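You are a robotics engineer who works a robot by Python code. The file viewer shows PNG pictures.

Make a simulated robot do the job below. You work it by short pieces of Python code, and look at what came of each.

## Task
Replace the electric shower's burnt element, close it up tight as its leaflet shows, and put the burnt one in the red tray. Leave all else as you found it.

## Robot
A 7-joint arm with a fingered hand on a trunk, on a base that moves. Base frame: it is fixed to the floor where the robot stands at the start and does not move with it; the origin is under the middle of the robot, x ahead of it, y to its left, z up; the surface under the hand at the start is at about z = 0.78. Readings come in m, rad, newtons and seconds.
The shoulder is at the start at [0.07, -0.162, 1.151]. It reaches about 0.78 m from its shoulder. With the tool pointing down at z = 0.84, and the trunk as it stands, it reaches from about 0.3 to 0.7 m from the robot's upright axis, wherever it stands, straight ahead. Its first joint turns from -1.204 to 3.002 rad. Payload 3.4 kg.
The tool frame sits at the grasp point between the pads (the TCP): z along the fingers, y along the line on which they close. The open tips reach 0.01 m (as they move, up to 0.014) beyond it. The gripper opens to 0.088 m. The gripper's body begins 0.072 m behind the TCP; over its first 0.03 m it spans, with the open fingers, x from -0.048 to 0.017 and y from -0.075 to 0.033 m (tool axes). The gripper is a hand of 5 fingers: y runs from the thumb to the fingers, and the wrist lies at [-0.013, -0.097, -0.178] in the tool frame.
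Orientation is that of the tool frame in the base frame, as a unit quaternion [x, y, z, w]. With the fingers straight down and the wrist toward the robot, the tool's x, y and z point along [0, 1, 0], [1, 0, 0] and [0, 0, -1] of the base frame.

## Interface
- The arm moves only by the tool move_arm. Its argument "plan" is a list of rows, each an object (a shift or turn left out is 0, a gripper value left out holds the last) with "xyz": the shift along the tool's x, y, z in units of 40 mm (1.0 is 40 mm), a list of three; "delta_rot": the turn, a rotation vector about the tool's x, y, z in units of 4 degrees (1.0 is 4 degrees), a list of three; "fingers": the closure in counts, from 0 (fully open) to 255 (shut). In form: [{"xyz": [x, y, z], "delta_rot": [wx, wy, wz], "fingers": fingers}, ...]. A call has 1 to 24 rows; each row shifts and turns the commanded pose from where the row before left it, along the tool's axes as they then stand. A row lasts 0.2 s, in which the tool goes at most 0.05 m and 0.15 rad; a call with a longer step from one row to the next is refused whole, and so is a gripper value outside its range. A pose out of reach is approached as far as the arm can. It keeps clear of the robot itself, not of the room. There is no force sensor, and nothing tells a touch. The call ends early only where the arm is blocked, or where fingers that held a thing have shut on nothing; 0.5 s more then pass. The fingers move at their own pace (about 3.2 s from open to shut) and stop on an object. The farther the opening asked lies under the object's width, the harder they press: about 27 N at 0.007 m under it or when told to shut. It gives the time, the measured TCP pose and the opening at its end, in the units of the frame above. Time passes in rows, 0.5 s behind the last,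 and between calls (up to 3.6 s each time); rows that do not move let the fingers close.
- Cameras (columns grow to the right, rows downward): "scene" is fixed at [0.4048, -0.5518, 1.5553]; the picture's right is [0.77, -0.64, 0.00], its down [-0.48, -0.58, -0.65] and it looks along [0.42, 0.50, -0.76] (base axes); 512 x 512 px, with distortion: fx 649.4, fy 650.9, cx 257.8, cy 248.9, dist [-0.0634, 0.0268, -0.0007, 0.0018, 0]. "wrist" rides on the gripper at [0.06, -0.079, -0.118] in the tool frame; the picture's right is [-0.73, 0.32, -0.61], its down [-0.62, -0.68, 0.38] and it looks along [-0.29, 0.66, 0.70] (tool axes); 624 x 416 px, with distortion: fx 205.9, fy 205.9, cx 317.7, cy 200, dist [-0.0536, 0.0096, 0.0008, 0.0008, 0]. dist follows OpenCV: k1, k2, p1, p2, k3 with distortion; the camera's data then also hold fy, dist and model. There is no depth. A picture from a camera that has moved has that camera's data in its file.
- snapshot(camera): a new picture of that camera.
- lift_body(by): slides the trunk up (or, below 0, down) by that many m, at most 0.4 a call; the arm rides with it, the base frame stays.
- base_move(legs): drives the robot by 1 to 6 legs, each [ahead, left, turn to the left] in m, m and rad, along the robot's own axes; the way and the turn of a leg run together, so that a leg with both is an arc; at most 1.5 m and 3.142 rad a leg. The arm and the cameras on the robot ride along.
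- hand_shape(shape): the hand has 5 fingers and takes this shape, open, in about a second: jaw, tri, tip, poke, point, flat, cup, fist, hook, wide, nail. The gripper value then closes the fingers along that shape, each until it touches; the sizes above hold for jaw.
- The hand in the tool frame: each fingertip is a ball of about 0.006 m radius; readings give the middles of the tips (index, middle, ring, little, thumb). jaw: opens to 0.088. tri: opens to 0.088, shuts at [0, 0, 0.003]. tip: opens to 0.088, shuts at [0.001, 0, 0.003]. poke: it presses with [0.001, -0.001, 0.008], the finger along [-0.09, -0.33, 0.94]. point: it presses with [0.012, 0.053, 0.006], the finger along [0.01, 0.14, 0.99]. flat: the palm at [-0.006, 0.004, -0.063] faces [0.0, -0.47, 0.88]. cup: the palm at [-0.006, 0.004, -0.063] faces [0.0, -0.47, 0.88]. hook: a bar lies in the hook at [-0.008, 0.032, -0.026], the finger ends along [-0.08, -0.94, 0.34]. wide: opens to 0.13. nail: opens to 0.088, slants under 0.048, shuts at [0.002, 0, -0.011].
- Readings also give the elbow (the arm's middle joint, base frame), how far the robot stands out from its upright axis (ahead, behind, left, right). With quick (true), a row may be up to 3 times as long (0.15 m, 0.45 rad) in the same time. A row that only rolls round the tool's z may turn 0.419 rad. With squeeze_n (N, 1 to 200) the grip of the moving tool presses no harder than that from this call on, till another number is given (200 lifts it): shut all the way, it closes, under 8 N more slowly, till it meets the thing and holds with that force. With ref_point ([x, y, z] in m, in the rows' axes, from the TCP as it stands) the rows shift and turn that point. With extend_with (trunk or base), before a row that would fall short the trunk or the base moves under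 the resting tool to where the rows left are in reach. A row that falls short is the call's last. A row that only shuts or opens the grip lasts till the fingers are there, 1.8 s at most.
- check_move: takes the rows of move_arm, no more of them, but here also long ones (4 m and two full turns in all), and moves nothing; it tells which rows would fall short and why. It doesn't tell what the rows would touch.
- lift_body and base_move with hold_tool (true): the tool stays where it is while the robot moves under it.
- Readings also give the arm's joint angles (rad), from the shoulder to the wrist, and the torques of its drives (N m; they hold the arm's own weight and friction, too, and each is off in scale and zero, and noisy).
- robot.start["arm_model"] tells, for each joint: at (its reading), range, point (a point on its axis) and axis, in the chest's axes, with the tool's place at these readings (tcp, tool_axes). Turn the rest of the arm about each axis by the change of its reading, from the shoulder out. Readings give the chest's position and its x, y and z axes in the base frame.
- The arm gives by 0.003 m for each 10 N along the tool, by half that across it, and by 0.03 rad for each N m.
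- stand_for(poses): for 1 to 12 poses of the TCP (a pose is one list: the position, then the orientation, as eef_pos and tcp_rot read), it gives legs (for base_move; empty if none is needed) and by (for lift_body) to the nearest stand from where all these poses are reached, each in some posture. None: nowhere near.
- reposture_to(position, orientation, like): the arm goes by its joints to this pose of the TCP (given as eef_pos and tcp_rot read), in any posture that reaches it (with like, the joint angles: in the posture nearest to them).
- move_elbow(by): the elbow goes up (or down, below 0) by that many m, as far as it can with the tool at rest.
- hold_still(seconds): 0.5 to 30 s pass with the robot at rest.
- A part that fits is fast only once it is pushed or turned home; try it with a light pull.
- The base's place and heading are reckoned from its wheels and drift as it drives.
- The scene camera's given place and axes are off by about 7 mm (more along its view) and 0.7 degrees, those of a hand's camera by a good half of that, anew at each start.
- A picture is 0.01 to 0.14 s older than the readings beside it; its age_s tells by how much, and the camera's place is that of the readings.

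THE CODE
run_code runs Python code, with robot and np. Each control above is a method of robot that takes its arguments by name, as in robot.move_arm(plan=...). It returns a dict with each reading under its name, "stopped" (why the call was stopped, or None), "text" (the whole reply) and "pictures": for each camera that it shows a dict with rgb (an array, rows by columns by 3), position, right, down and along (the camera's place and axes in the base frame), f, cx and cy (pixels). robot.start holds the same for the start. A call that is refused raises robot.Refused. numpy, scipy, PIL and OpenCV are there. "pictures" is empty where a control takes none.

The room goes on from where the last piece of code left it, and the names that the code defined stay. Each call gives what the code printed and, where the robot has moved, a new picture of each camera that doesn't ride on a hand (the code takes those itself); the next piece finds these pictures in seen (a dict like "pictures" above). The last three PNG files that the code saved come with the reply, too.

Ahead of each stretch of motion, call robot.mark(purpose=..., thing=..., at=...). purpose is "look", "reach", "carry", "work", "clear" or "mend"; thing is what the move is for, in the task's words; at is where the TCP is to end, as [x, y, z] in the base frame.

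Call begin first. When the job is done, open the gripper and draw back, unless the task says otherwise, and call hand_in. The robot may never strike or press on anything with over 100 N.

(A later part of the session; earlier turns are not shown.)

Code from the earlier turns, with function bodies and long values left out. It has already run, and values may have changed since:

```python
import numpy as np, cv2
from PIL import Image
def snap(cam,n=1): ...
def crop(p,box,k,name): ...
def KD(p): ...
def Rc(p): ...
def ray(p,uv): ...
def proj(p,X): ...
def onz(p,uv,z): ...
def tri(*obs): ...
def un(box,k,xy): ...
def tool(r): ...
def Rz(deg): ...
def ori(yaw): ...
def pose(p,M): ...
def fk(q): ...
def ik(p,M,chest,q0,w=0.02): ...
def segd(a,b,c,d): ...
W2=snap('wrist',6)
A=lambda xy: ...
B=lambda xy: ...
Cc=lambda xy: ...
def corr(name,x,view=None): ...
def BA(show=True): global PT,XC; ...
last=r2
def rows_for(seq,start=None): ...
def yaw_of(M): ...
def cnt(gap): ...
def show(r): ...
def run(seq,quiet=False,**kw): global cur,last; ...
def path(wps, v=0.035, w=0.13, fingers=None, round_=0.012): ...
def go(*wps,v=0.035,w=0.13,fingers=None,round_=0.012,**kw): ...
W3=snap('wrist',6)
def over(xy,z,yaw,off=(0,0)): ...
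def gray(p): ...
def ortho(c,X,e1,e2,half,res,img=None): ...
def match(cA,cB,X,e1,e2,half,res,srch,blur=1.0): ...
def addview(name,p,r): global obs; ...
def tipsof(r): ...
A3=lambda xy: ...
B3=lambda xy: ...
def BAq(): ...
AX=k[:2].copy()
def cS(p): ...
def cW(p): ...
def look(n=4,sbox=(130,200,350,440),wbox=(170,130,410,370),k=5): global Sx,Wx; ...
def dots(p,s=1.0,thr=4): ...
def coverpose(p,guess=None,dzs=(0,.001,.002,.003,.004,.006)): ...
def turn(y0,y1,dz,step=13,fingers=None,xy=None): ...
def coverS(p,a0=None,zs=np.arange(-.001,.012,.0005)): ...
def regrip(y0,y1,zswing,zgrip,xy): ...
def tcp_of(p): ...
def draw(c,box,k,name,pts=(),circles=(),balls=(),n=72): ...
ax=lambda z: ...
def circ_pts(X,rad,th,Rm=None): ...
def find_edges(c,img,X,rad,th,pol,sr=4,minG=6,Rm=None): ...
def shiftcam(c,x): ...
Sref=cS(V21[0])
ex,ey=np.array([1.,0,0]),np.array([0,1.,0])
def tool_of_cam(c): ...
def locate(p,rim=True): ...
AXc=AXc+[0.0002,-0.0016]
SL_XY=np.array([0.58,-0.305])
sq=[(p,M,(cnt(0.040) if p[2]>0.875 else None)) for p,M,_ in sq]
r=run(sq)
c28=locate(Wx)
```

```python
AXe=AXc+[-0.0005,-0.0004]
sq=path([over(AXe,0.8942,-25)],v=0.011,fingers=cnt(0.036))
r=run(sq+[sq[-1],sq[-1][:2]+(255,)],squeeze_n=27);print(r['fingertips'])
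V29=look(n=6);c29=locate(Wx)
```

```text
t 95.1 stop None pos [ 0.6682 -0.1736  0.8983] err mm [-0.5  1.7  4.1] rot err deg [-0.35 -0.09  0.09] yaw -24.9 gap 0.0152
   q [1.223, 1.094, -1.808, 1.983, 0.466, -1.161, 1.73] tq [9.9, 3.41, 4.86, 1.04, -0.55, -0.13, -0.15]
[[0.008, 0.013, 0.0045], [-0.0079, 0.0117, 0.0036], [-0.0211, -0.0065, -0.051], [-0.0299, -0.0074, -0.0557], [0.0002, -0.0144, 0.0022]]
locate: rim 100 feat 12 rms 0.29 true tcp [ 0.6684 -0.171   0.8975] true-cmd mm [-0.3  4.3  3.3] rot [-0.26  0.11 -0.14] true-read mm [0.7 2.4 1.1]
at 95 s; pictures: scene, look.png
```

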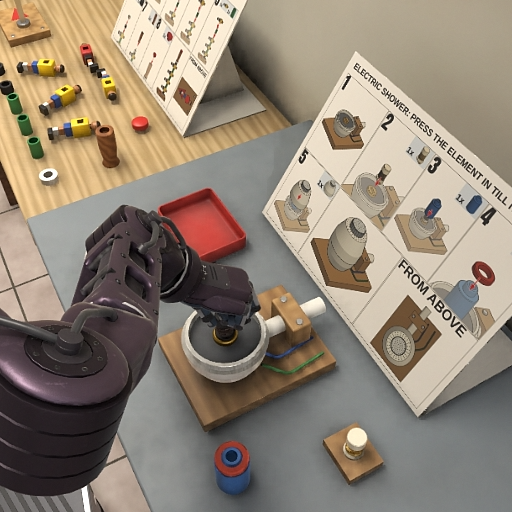

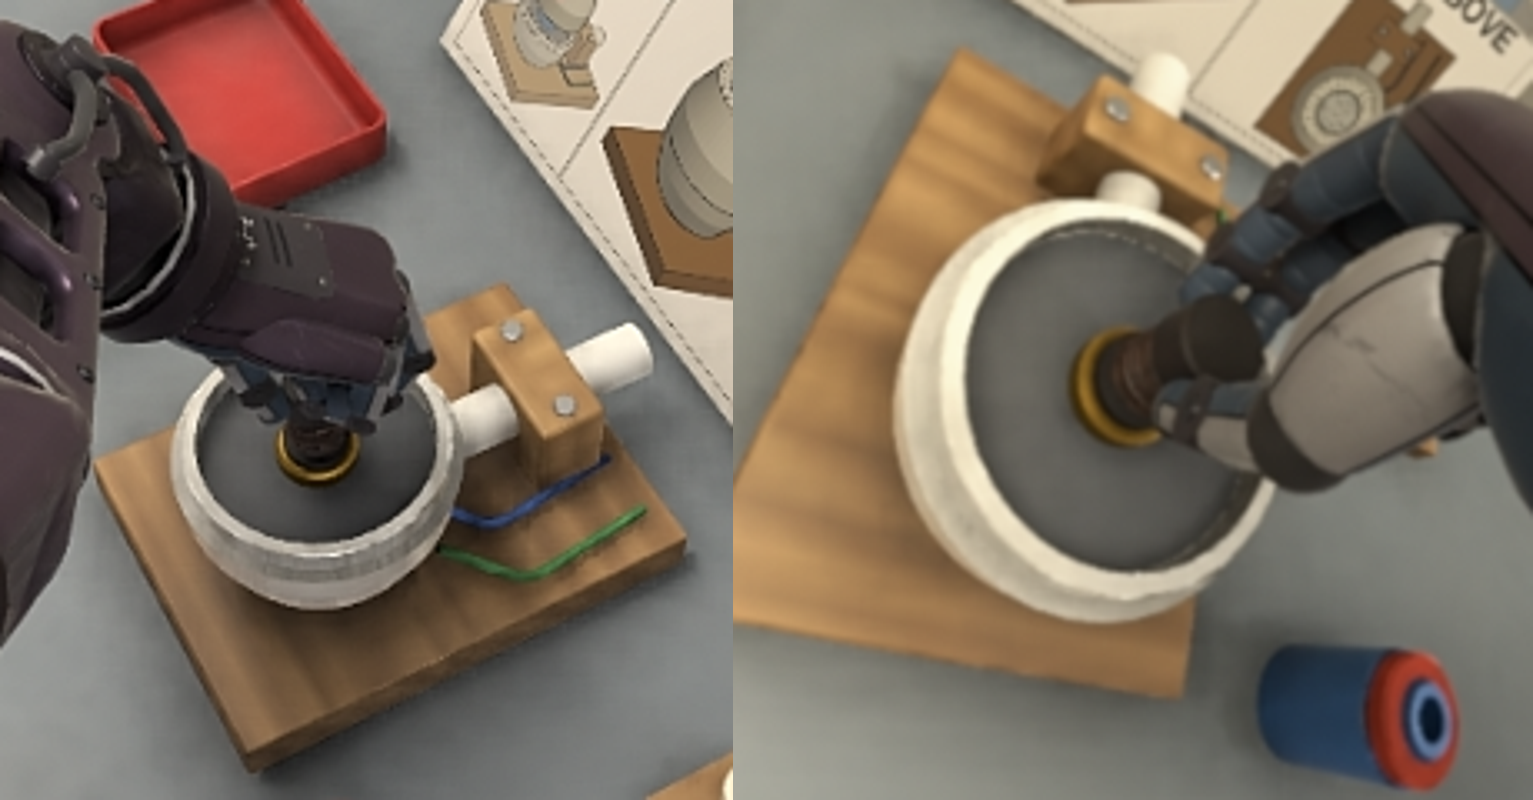

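```python
robot.mark(purpose='work',thing="burnt element",at=[float(AX[0]),float(AX[1]),0.93])
for zs in [(0.8955,0.8967),(0.898,0.8995),(0.901,0.903)]:
    r=run([over(AXe,z,-25) for z in zs])
    V30=look(n=3);c30=locate(Wx)
    if tool_of_cam(c30)[0][2]-zs[-1]>0.0025 and zs[-1]>0.898: break
print(r['fingertips'])
```

```text
t 96.0 stop None pos [ 0.6678 -0.1735  0.8997] err mm [-0.9  1.8  3. ] rot err deg [-0.35 -0.09  0.09] yaw -24.9 gap 0.0149
   q [1.227, 1.1, -1.806, 1.99, 0.469, -1.162, 1.724] tq [9.54, 3.15, 4.56, 2.08, -0.26, 0.0, -0.11]
locate: rim 101 feat 14 rms 0.31 true tcp [ 0.6682 -0.1719  0.8994] true-cmd mm [-0.5  3.4  2.7] rot [-0.27  0.05 -0.13] true-read mm [-0.2  3.   0.6]
t 96.8 stop None pos [ 0.6671 -0.174   0.9038] err mm [-1.6  1.3  4.3] rot err deg [-0.35 -0.09  0.09] yaw -24.9 gap 0.0148
   q [1.232, 1.103, -1.801, 1.995, 0.478, -1.169, 1.717] tq [9.1, 2.07, 4.26, 1.08, -0.34, 0.1, -0.04]
locate: rim 94 feat 13 rms 0.29 true tcp [ 0.6685 -0.1717  0.9029] true-cmd mm [-0.2  3.6  3.4] rot [-0.25  0.08 -0.1 ] true-read mm [0.2 2.4 1.4]
[[0.008, 0.013, 0.0045], [-0.0067, 0.0124, 0.0027], [-0.0203, -0.0035, -0.0548], [-0.031, -0.004, -0.0591], [0.0002, -0.0144, 0.0022]]
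at 97 s; pictures: scene, look.png
```

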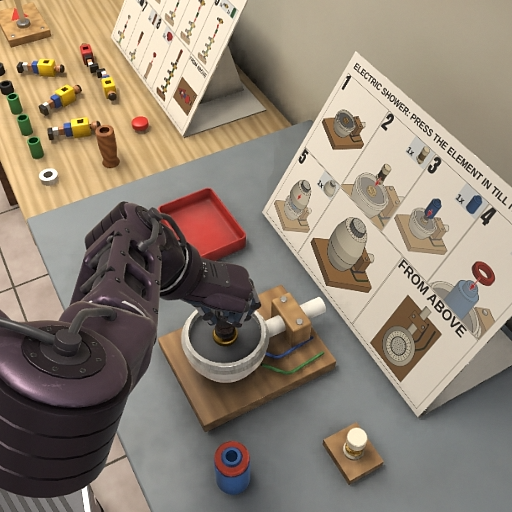

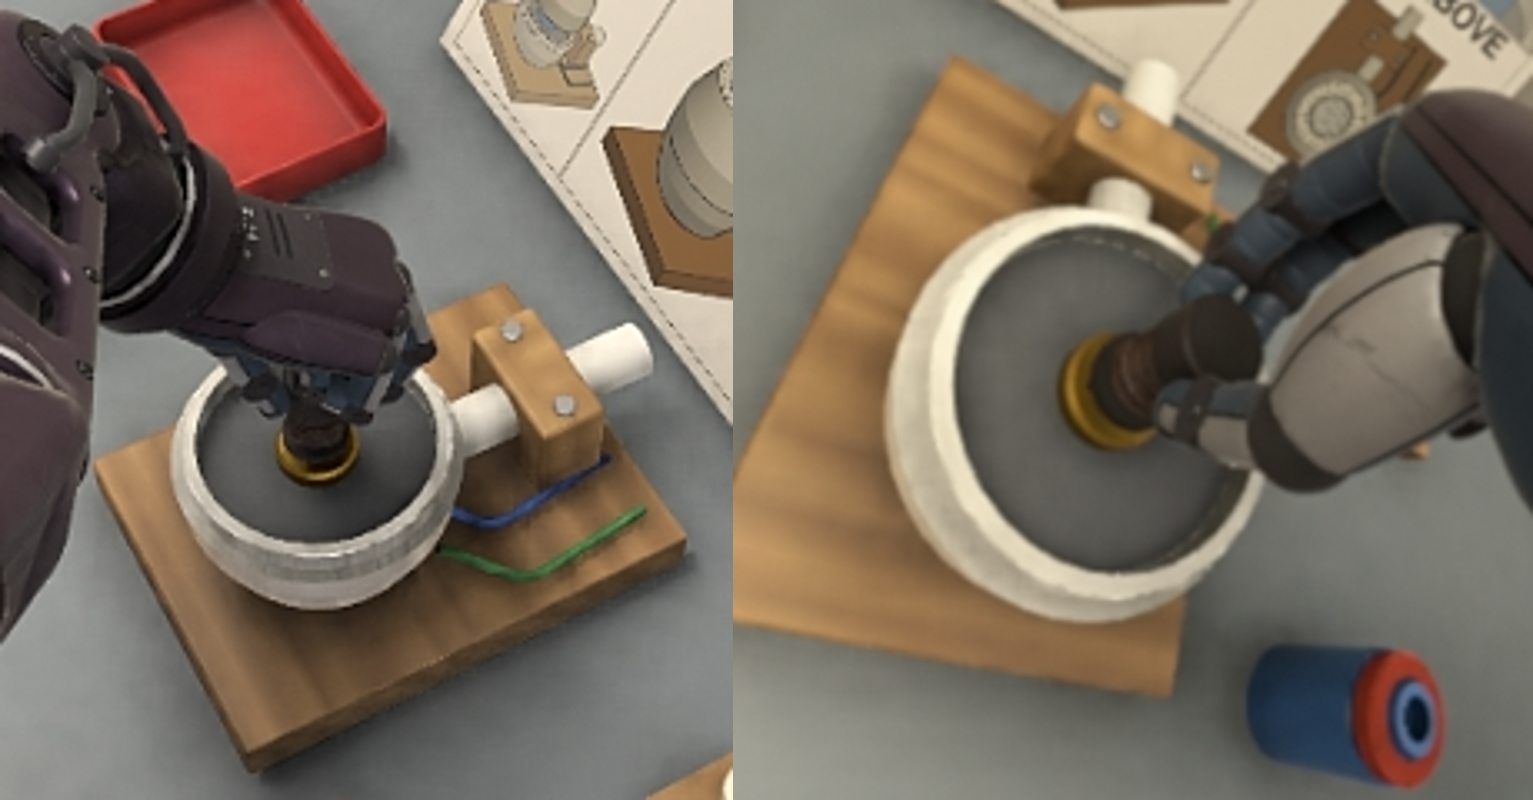

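```python
robot.mark(purpose='carry',thing="burnt element",at=[0.79,0.05,0.81])
r=run([over(AXe,z,-25) for z in (0.904,0.912,0.924,0.937,0.945)])
V31=look(n=12);c31=locate(Wx)
def gam(c,g=0.6):
    q=dict(c);q['rgb']=(255*(c['rgb']/255.)**g).astype(np.uint8);return q
draw(gam(c31),(235,200,335,285),14,'a.png')
draw(gam(cS(Sx)),(200,280,250,355),18,'b.png')
```

```text
t 98.1 stop None pos [ 0.6667 -0.1728  0.9485] err mm [-2.   2.5  3.5] rot err deg [-0.35 -0.09  0.09] yaw -24.9 gap 0.0148
   q [1.353, 1.152, -1.796, 2.087, 0.585, -1.237, 1.658] tq [9.94, 1.67, 4.91, 0.49, -0.35, 0.01, -0.12]
locate: rim 103 feat 15 rms 0.30 true tcp [ 0.6677 -0.1716  0.9478] true-cmd mm [-1.   3.7  2.8] rot [-0.27  0.14 -0.11] true-read mm [0.1 1.5 1.1]
at 98 s; pictures: scene, look.png, a.png, b.png
```

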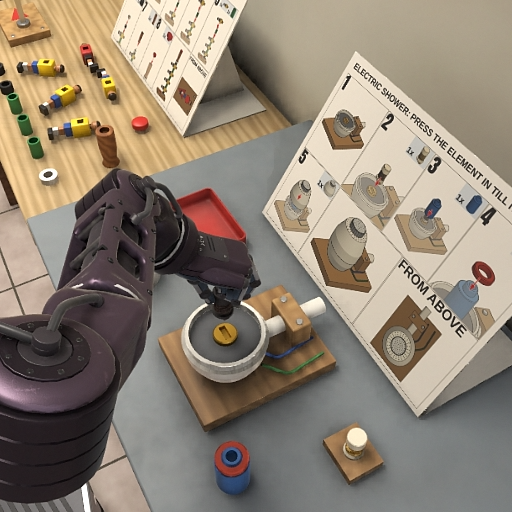

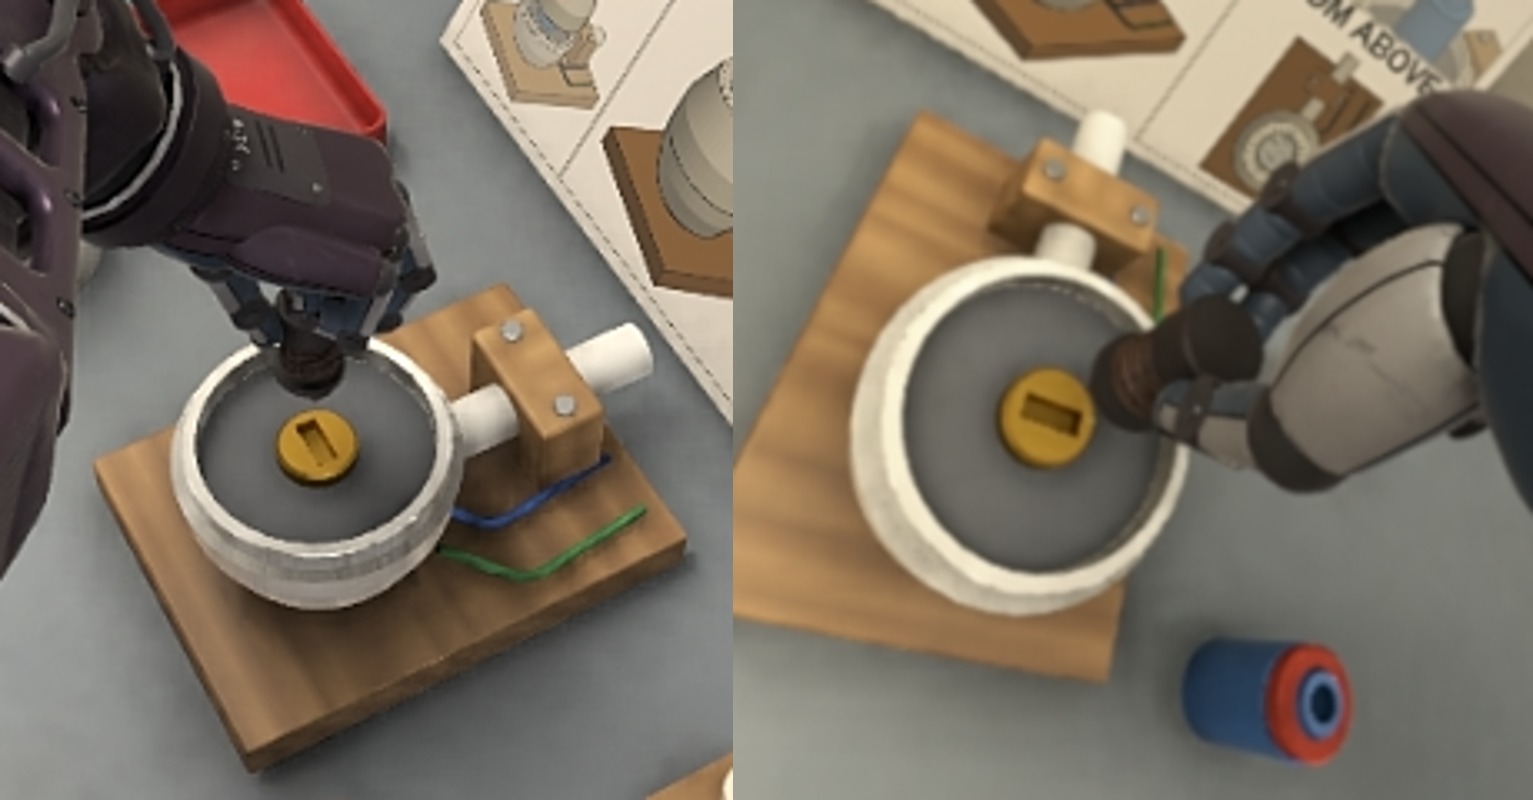

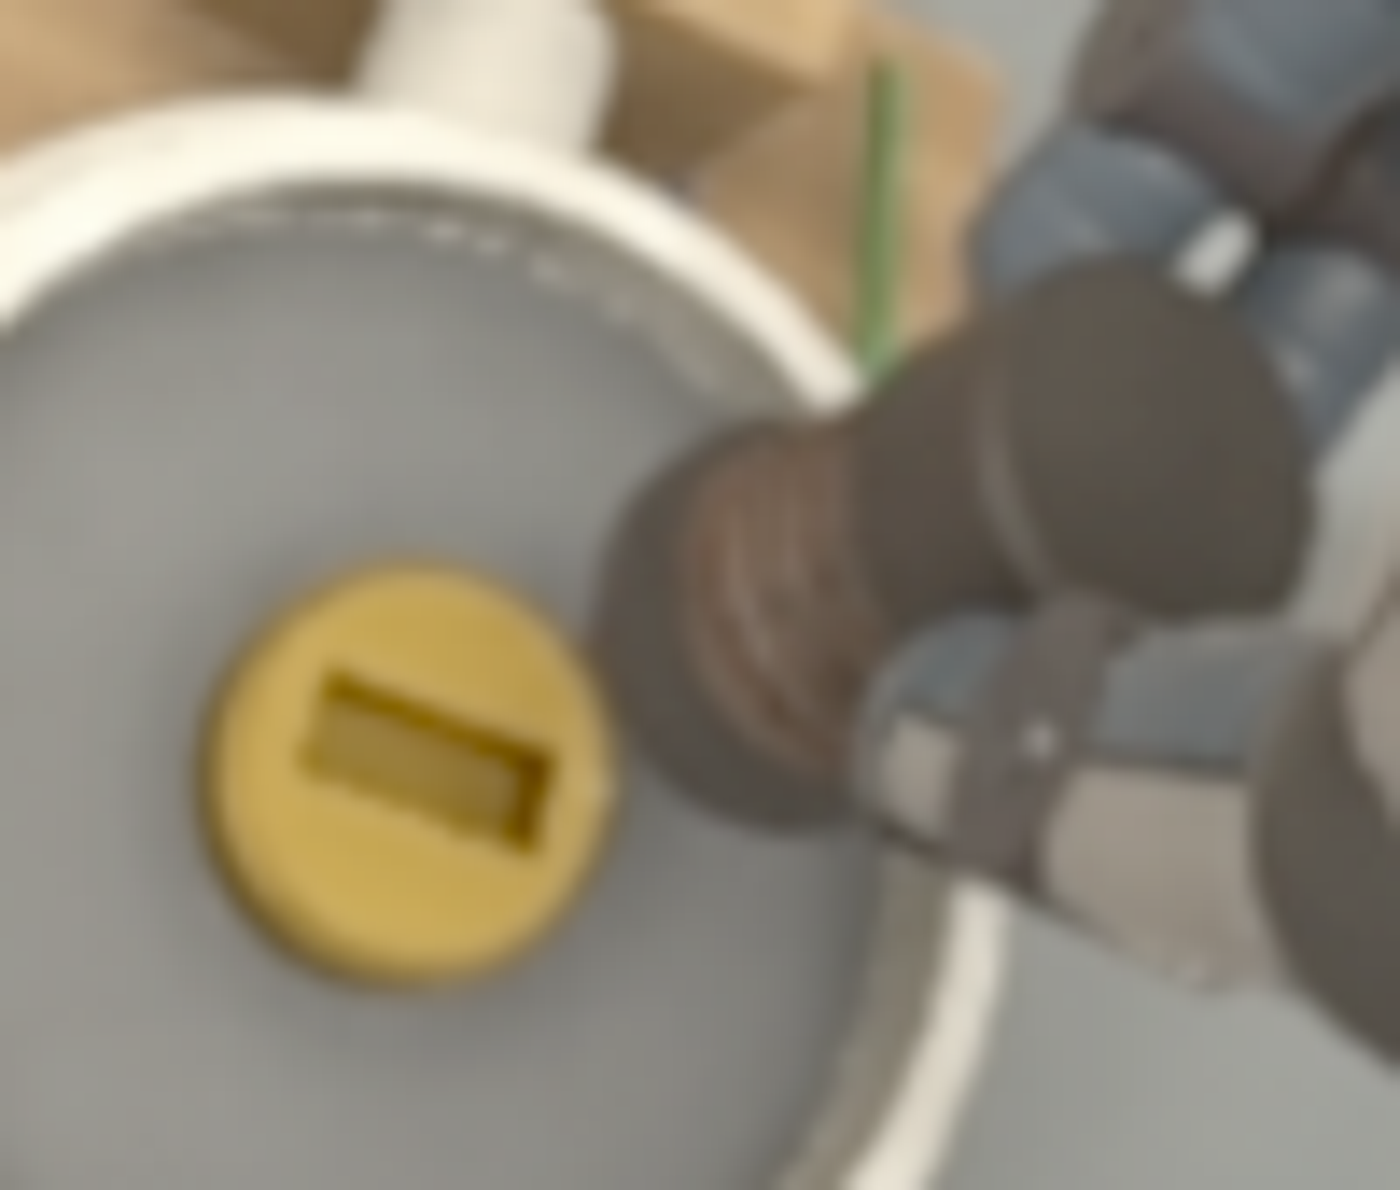

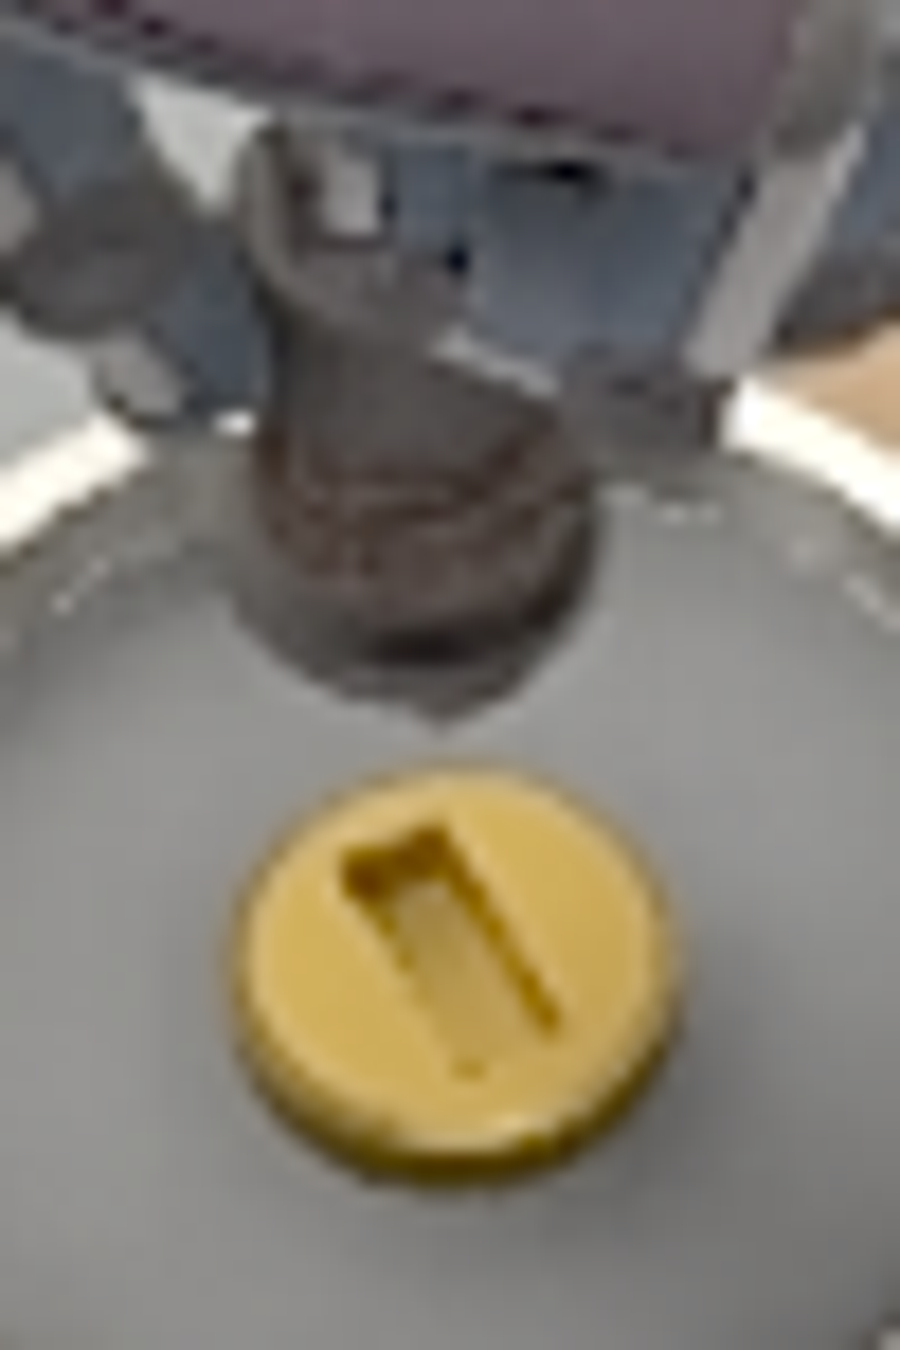

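```python
cs31=cS(V31[0])
a=lambda xy:un((235,200),14,xy);b=lambda xy:un((200,280),18,xy)
for w_,s_ in [((328,662),(440,815)),((560,752),(565,1030)),((532,860),(465,1082)),((295,772),(335,862))]: print(tri((c31,a(w_)),(cs31,b(s_))))
Q=np.array([onz(c31,a(w_),.8610) for w_ in [(328,662),(560,752),(532,860),(295,772)]]);print(Q.mean(0),np.linalg.norm(np.diff(Q,axis=0),axis=1))
d=Q[0]-Q[1]+Q[3]-Q[2];print('slot dir',np.degrees(np.arctan2(d[1],d[0])))
for k1,k2 in [('bNL','bNR'),('bFL','bFR'),('bFL','bNL'),('hNL','hNR'),('hFL','hNL')]:
    d=PT[k1]-PT[k2];print(k1,k2,np.linalg.norm(d),np.degrees(np.arctan2(d[1],d[0])))
def top(c,X,half,res): return ortho(c,np.array(X),-ey,-ex,half,res,img=c['rgb'])[0]
ims=[top(cW(W2),[.893,-.585,.7918],.06,.0003),top(cW(W3),[.893,-.585,.7918],.06,.0003),top(Sref,[.7113,-.3715,.7918],.06,.0003)]
ims2=[top(c31,ax(.861),.02,.0001),top(cs31,ax(.861),.02,.0001),top(Sref,[.79,.05,.802],.08,.0004)]
Image.fromarray(np.vstack([np.hstack(ims),np.hstack(ims2)])).save('a.png')
```

```text
(array([ 0.6748, -0.1621,  0.8625]), [0.0001, 0.0001])
(array([ 0.6707, -0.1819,  0.8622]), [0.0002, 0.0002])
(array([ 0.6626, -0.1806,  0.8617]), [0.0001, 0.0001])
(array([ 0.6665, -0.1606,  0.8625]), [0.0, 0.0])
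[ 0.669  -0.1718  0.861 ] [0.0203 0.0087 0.0202]
slot dir 78.30253323997277
bNL bNR 0.14918932340929766 79.19151292521639
bFL bFR 0.14810251469499897 79.34696516792928
bFL bNL 0.19736670649808788 -10.804408710018247
hNL hNR 0.060255010326314314 79.72382325230211
hFL hNL 0.04978408222019154 -10.73480444577278
at 98 s; pictures: a.png
```

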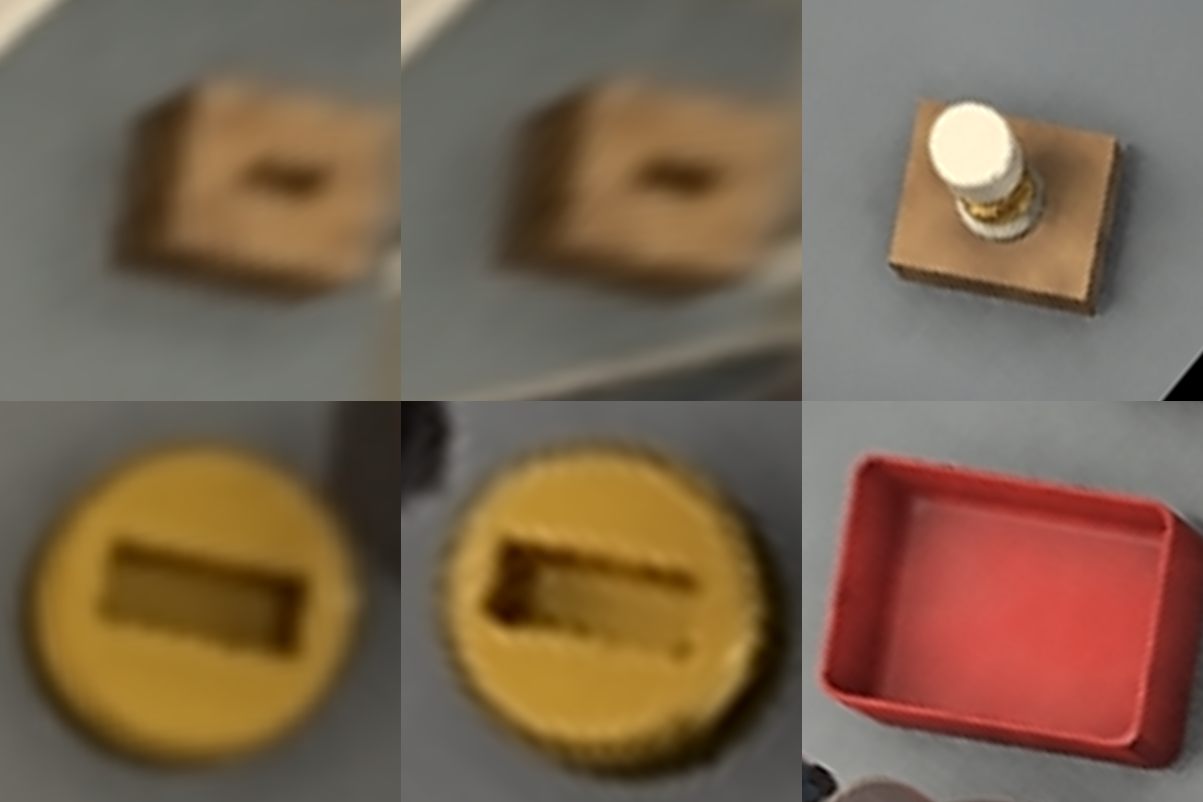

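```python
TR=np.array([0.788,0.044])
sq=path([over([0.765,0.0],0.93,12),over(TR,0.875,20),over(TR,0.836,20)],round_=0.015)+[over(TR,z,20) for z in (0.829,0.8245,0.8225)]
print(robot.check_move(plan=rows_for(sq))['text'])
r=run(sq)
V32=look(n=8,sbox=(100,120,300,360));c32=locate(Wx,rim=False)
```

```text
every row is in reach
fingertips at the last pose, as now bent (base frame): [[0.797, 0.057, 0.821], [0.802, 0.042, 0.822], [0.791, 0.024, 0.88], [0.794, 0.014, 0.884], [0.773, 0.04, 0.823]]
t 101.4 stop None pos [0.7869 0.045  0.8255] err mm [-1.1  1.   3. ] rot err deg [ 0.41 -0.01 -0.05] yaw 19.9 gap 0.0066
   q [1.192, 0.414, -1.855, 1.222, 0.728, -0.576, 1.023] tq [13.75, 0.54, 3.88, 0.53, -0.04, 0.17, -0.12]
locate: rim 0 feat 0 rms 0.00 true tcp [0.7867 0.046  0.8263] true-cmd mm [-1.3  2.   3.8] rot [ 0.34 -0.07 -0.05] true-read mm [ 0. -0. -0.]
at 101 s; pictures: scene, look.png
```

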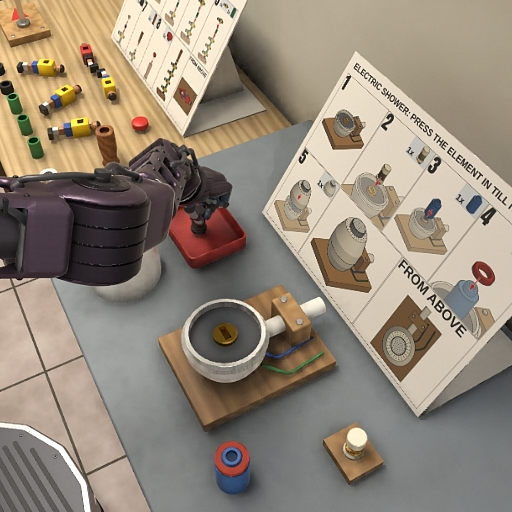

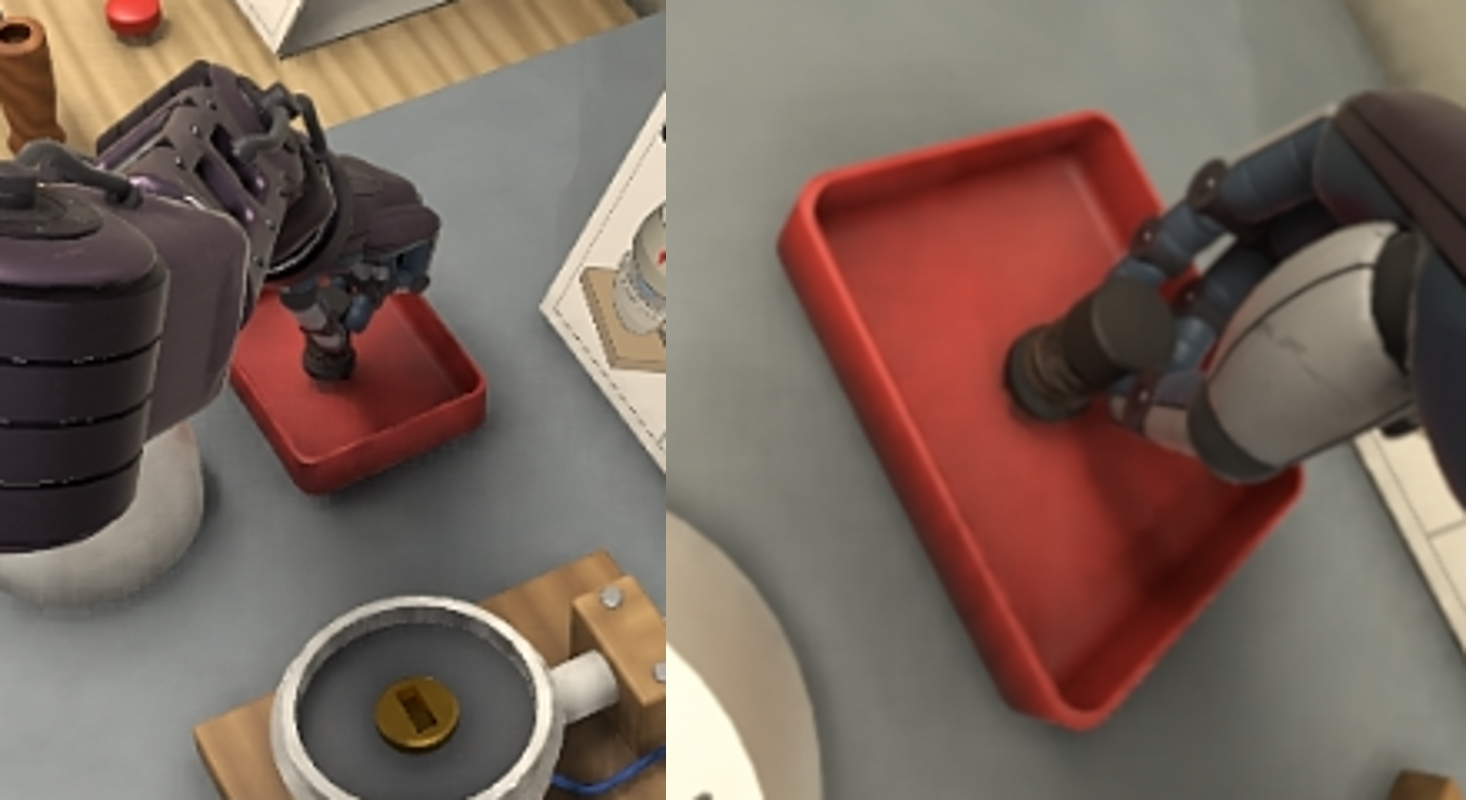

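```python
print(last['text'])
t,T=tool_of_cam(c32)
balls=[(t+T@np.array(f),.006) for f in np.array(last['fingertips'])[[0,1,4]]]
draw(gam(c32),(255,175,355,270),13,'a.png',balls=balls,circles=[(t+T@[0,0,-.005],.012),(t+T@[0,0,.033],.013)],n=36)
draw(gam(cS(Sx)),(175,190,235,250),18,'b.png',balls=balls,circles=[(t+T@[0,0,-.005],.012),(t+T@[0,0,.033],.013)],n=36)
t,T=tool_of_cam(c31)
balls=[(t+T@np.array(f),.006) for f in np.array(V31[2]['fingertips'])[[0,1,4]]]
draw(gam(c31),(255,175,355,270),13,'c.png',balls=balls,circles=[(t+T@[0,0,-.005],.012),(t+T@[0,0,.033],.013)],n=36)
```

```text
time_s: 101.4
eef_pos: [0.7869, 0.045, 0.8255]
tcp_rot: [0.574, 0.819, 0.003, -0.002]
finger_gap: 0.0066
shape: tri
fingertips: [[0.0101, 0.0151, 0.0045], [-0.0071, 0.0027, 0.0013], [-0.0212, -0.0026, -0.0544], [-0.031, -0.004, -0.0591], [-0.0036, -0.0104, 0.002]]
joint angles: [1.192, 0.414, -1.855, 1.222, 0.728, -0.576, 1.023]
joint torques: [13.75, 0.54, 3.88, 0.53, -0.04, 0.17, -0.12]
elbow: [0.5424, -0.1601, 1.138]
joints allow a turn about the tool's z of: [1.571, -0.175]
trunk travel left (down, up): [-0.741, 0.199]
robot x, y, heading: [0.2015, 0.1018, 0.004]
stands out: [0.629, 0.261, 0.261, 0.336]
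chest position: [0.2006, 0.0985, 1.2546]
chest axes: [[1.0, 0.0011, -0.0009], [-0.0011, 1.0, 0.0012], [0.0009, -0.0012, 1.0]]
at 101 s; pictures: a.png, b.png, c.png
```

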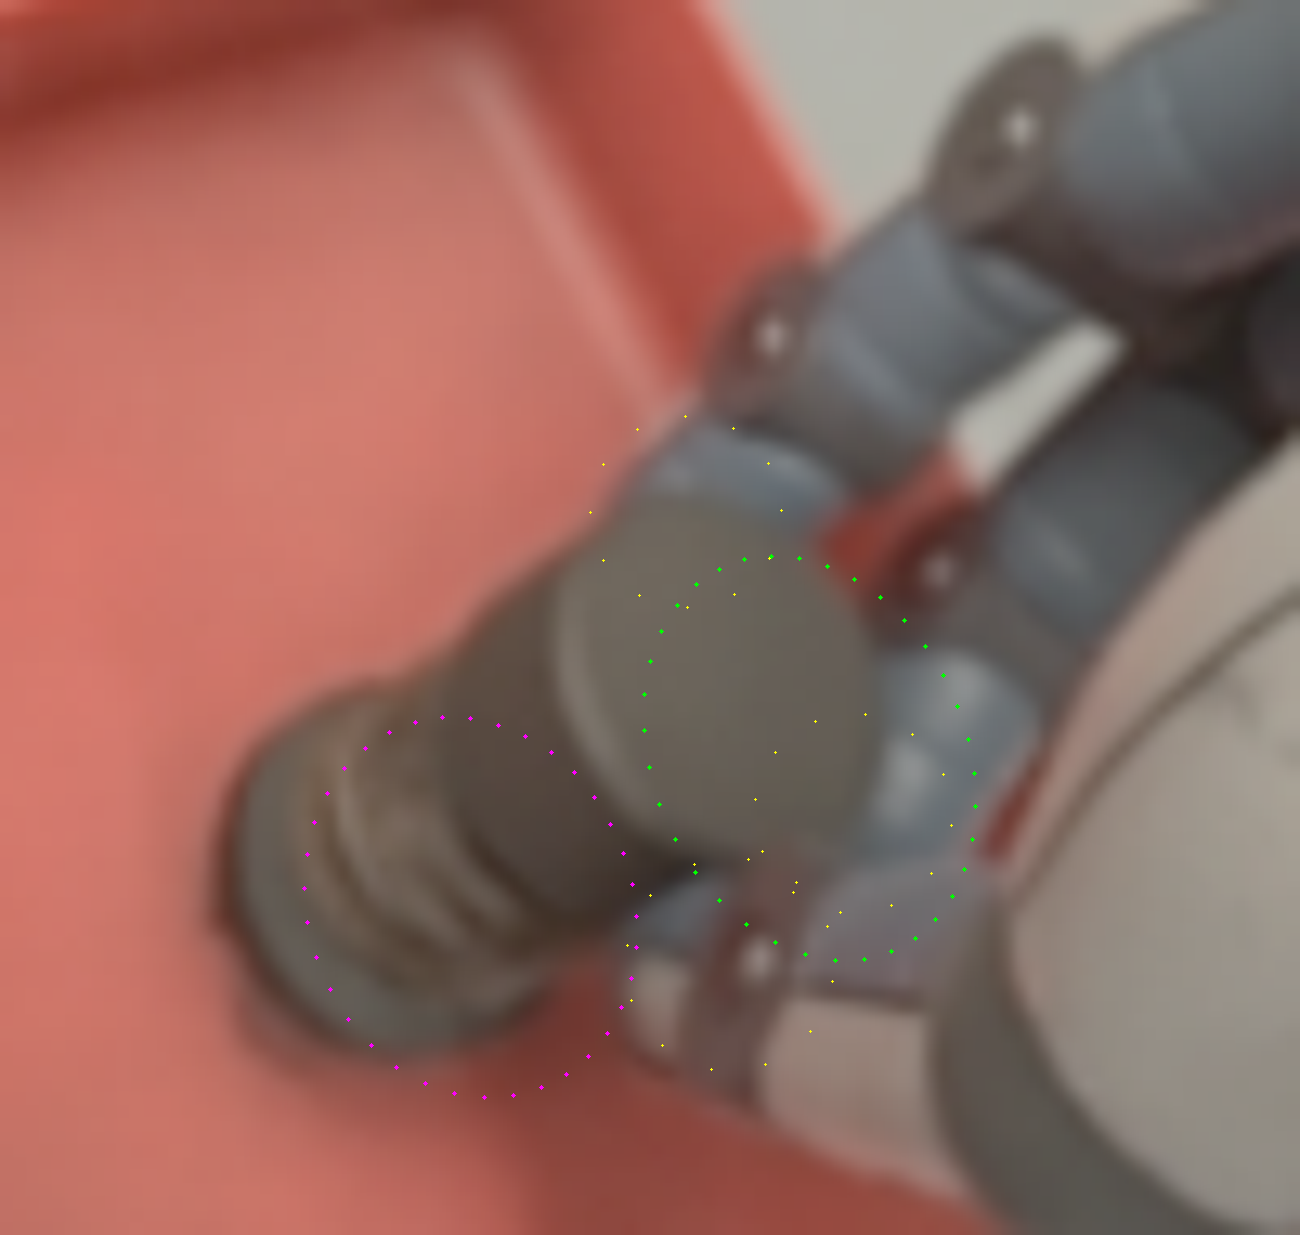

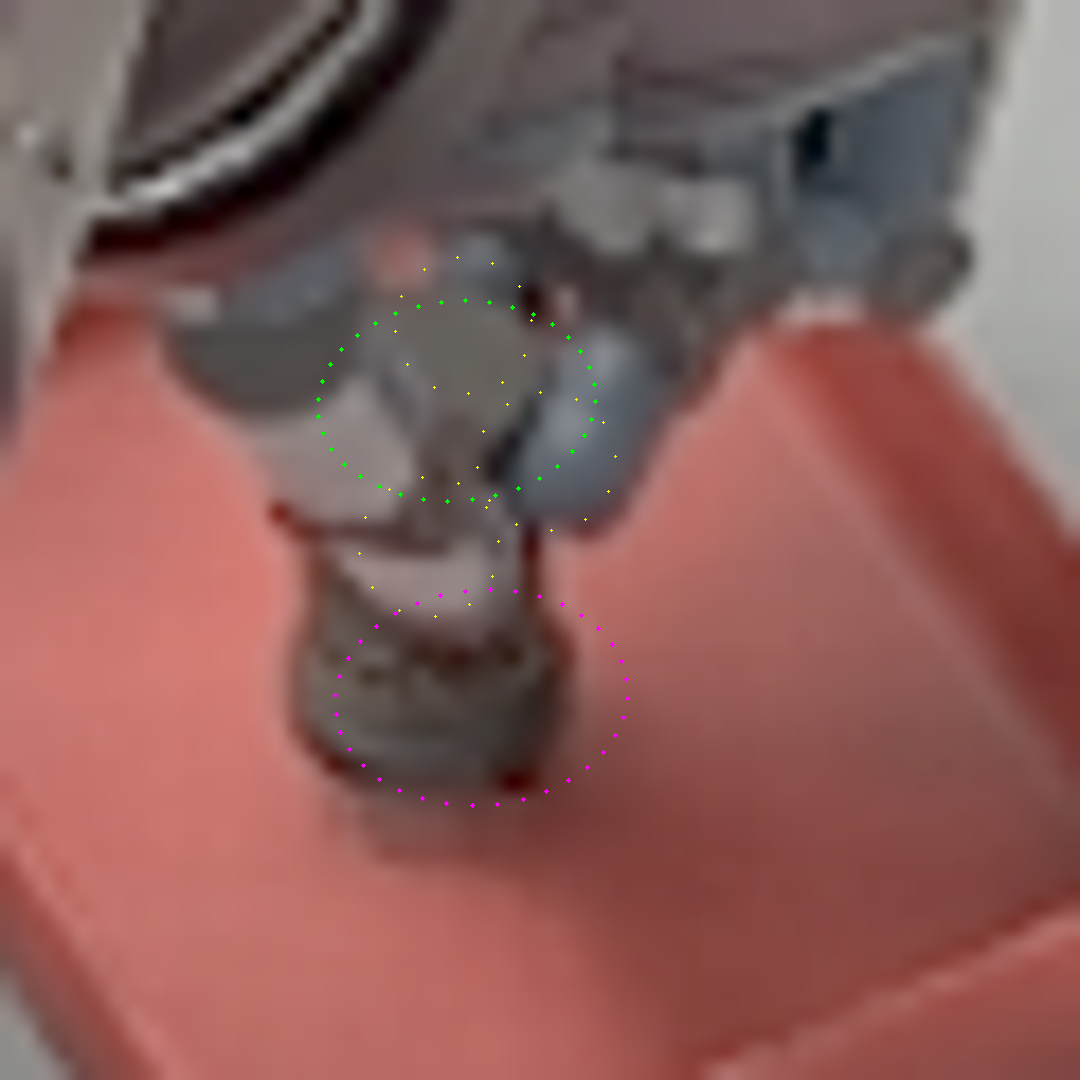

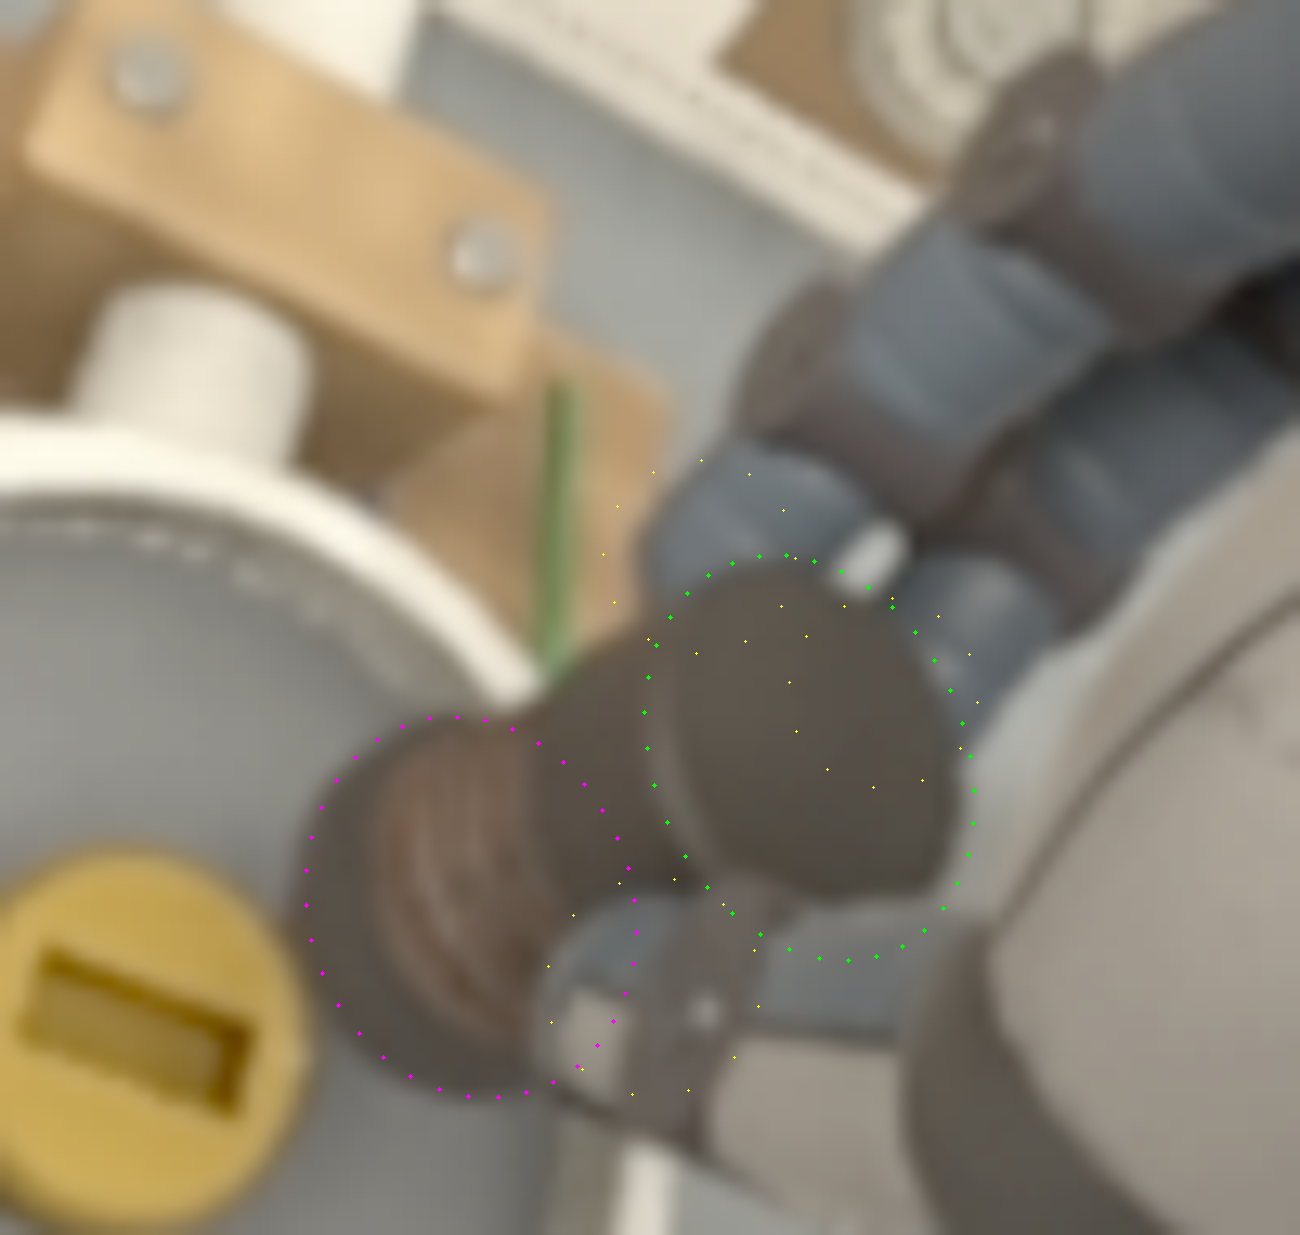

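```python
robot.mark(purpose='clear',thing="burnt element",at=[0.785,0.035,0.88])
r=run([over(TR,0.8212,20),over(TR,0.8212,20)+(cnt(0.044),)]);print(r['fingertips'])
V33=look(n=4,sbox=(100,120,300,360))
```

```text
t 103.1 stop None pos [0.7875 0.0445 0.8238] err mm [-0.5  0.5  2.6] rot err deg [ 0.41 -0.01 -0.05] yaw 19.9 gap 0.0441
   q [1.189, 0.408, -1.855, 1.211, 0.73, -0.572, 1.019] tq [14.18, 0.77, 3.86, 0.67, -0.14, 0.34, -0.12]
[[0.007, 0.028, 0.0023], [-0.0073, 0.0273, 0.0021], [-0.0206, -0.0063, -0.0471], [-0.0313, -0.0064, -0.0536], [0.0004, -0.029, 0.0027]]
at 104 s; pictures: scene, look.png
```

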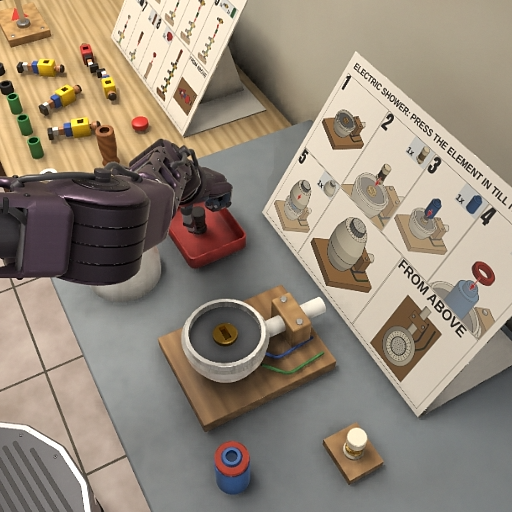

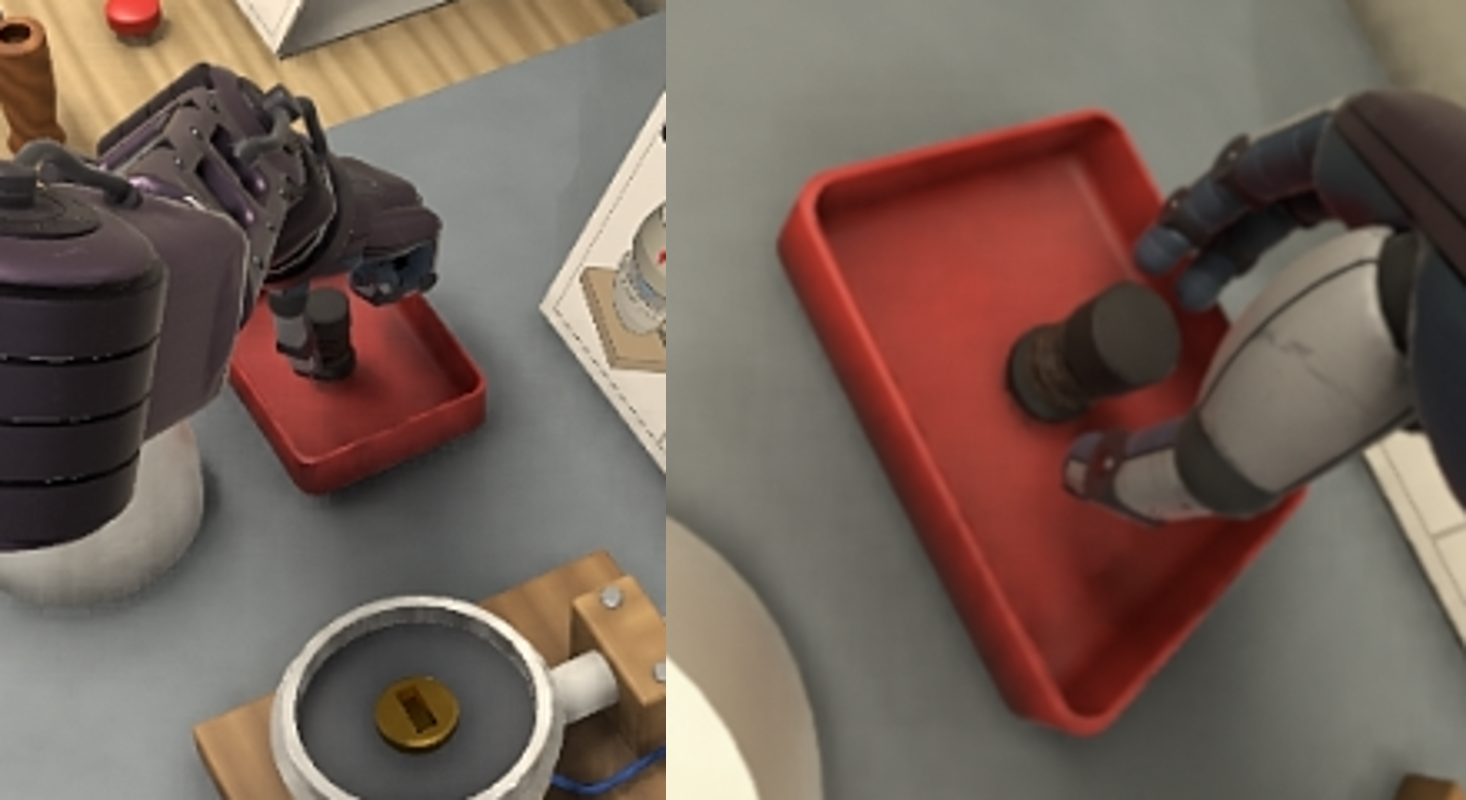

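```python
EL=PT['el'].copy();ELc=EL[:2]+[0.0003,-0.0037]
robot.mark(purpose='reach',thing="new element",at=[float(EL[0]),float(EL[1]),0.827])
sq=path([over(TR,0.875,18),over([0.765,-0.06],0.92,8),over([0.72,-0.31],0.915,-20),over(ELc,0.885,-25),over(ELc,0.85,-25)],round_=0.012)
r=run(sq)
V34=look(n=8,sbox=(130,180,420,512));c34=locate(Wx,rim=False)
circ=[(EL,.0108),(EL-[0,0,.014],.012),(EL-[0,0,.0396],.013)]
draw(c34,(235,180,335,290),12,'a.png',circles=circ,n=36,pts=[PT[k] for k in('hNL','hFL','hNR')])
draw(cS(Sx),(310,395,400,490),12,'b.png',circles=circ,n=36,balls=[(tool_of_cam(c34)[0]+tool_of_cam(c34)[1]@np.array(f),.006) for f in np.array(last['fingertips'])[[0,1,4]]])
```

```text
t 107.6 stop None pos [ 0.7098 -0.3729  0.851 ] err mm [-1.8  2.3  1. ] rot err deg [-0.03  0.25 -0.16] yaw -25.2 gap 0.0439
   q [1.187, 1.143, -1.876, 1.23, 0.857, -0.447, 1.168] tq [9.14, 4.63, 4.1, -0.72, -0.13, 0.18, -0.01]
locate: rim 0 feat 2 rms 0.30 true tcp [ 0.7101 -0.3707  0.8493] true-cmd mm [-1.5  4.4 -0.7] rot [-0.06  0.15 -0.09] true-read mm [ 0.   2.1 -1.6]
at 108 s; pictures: scene, look.png, a.png, b.png
```

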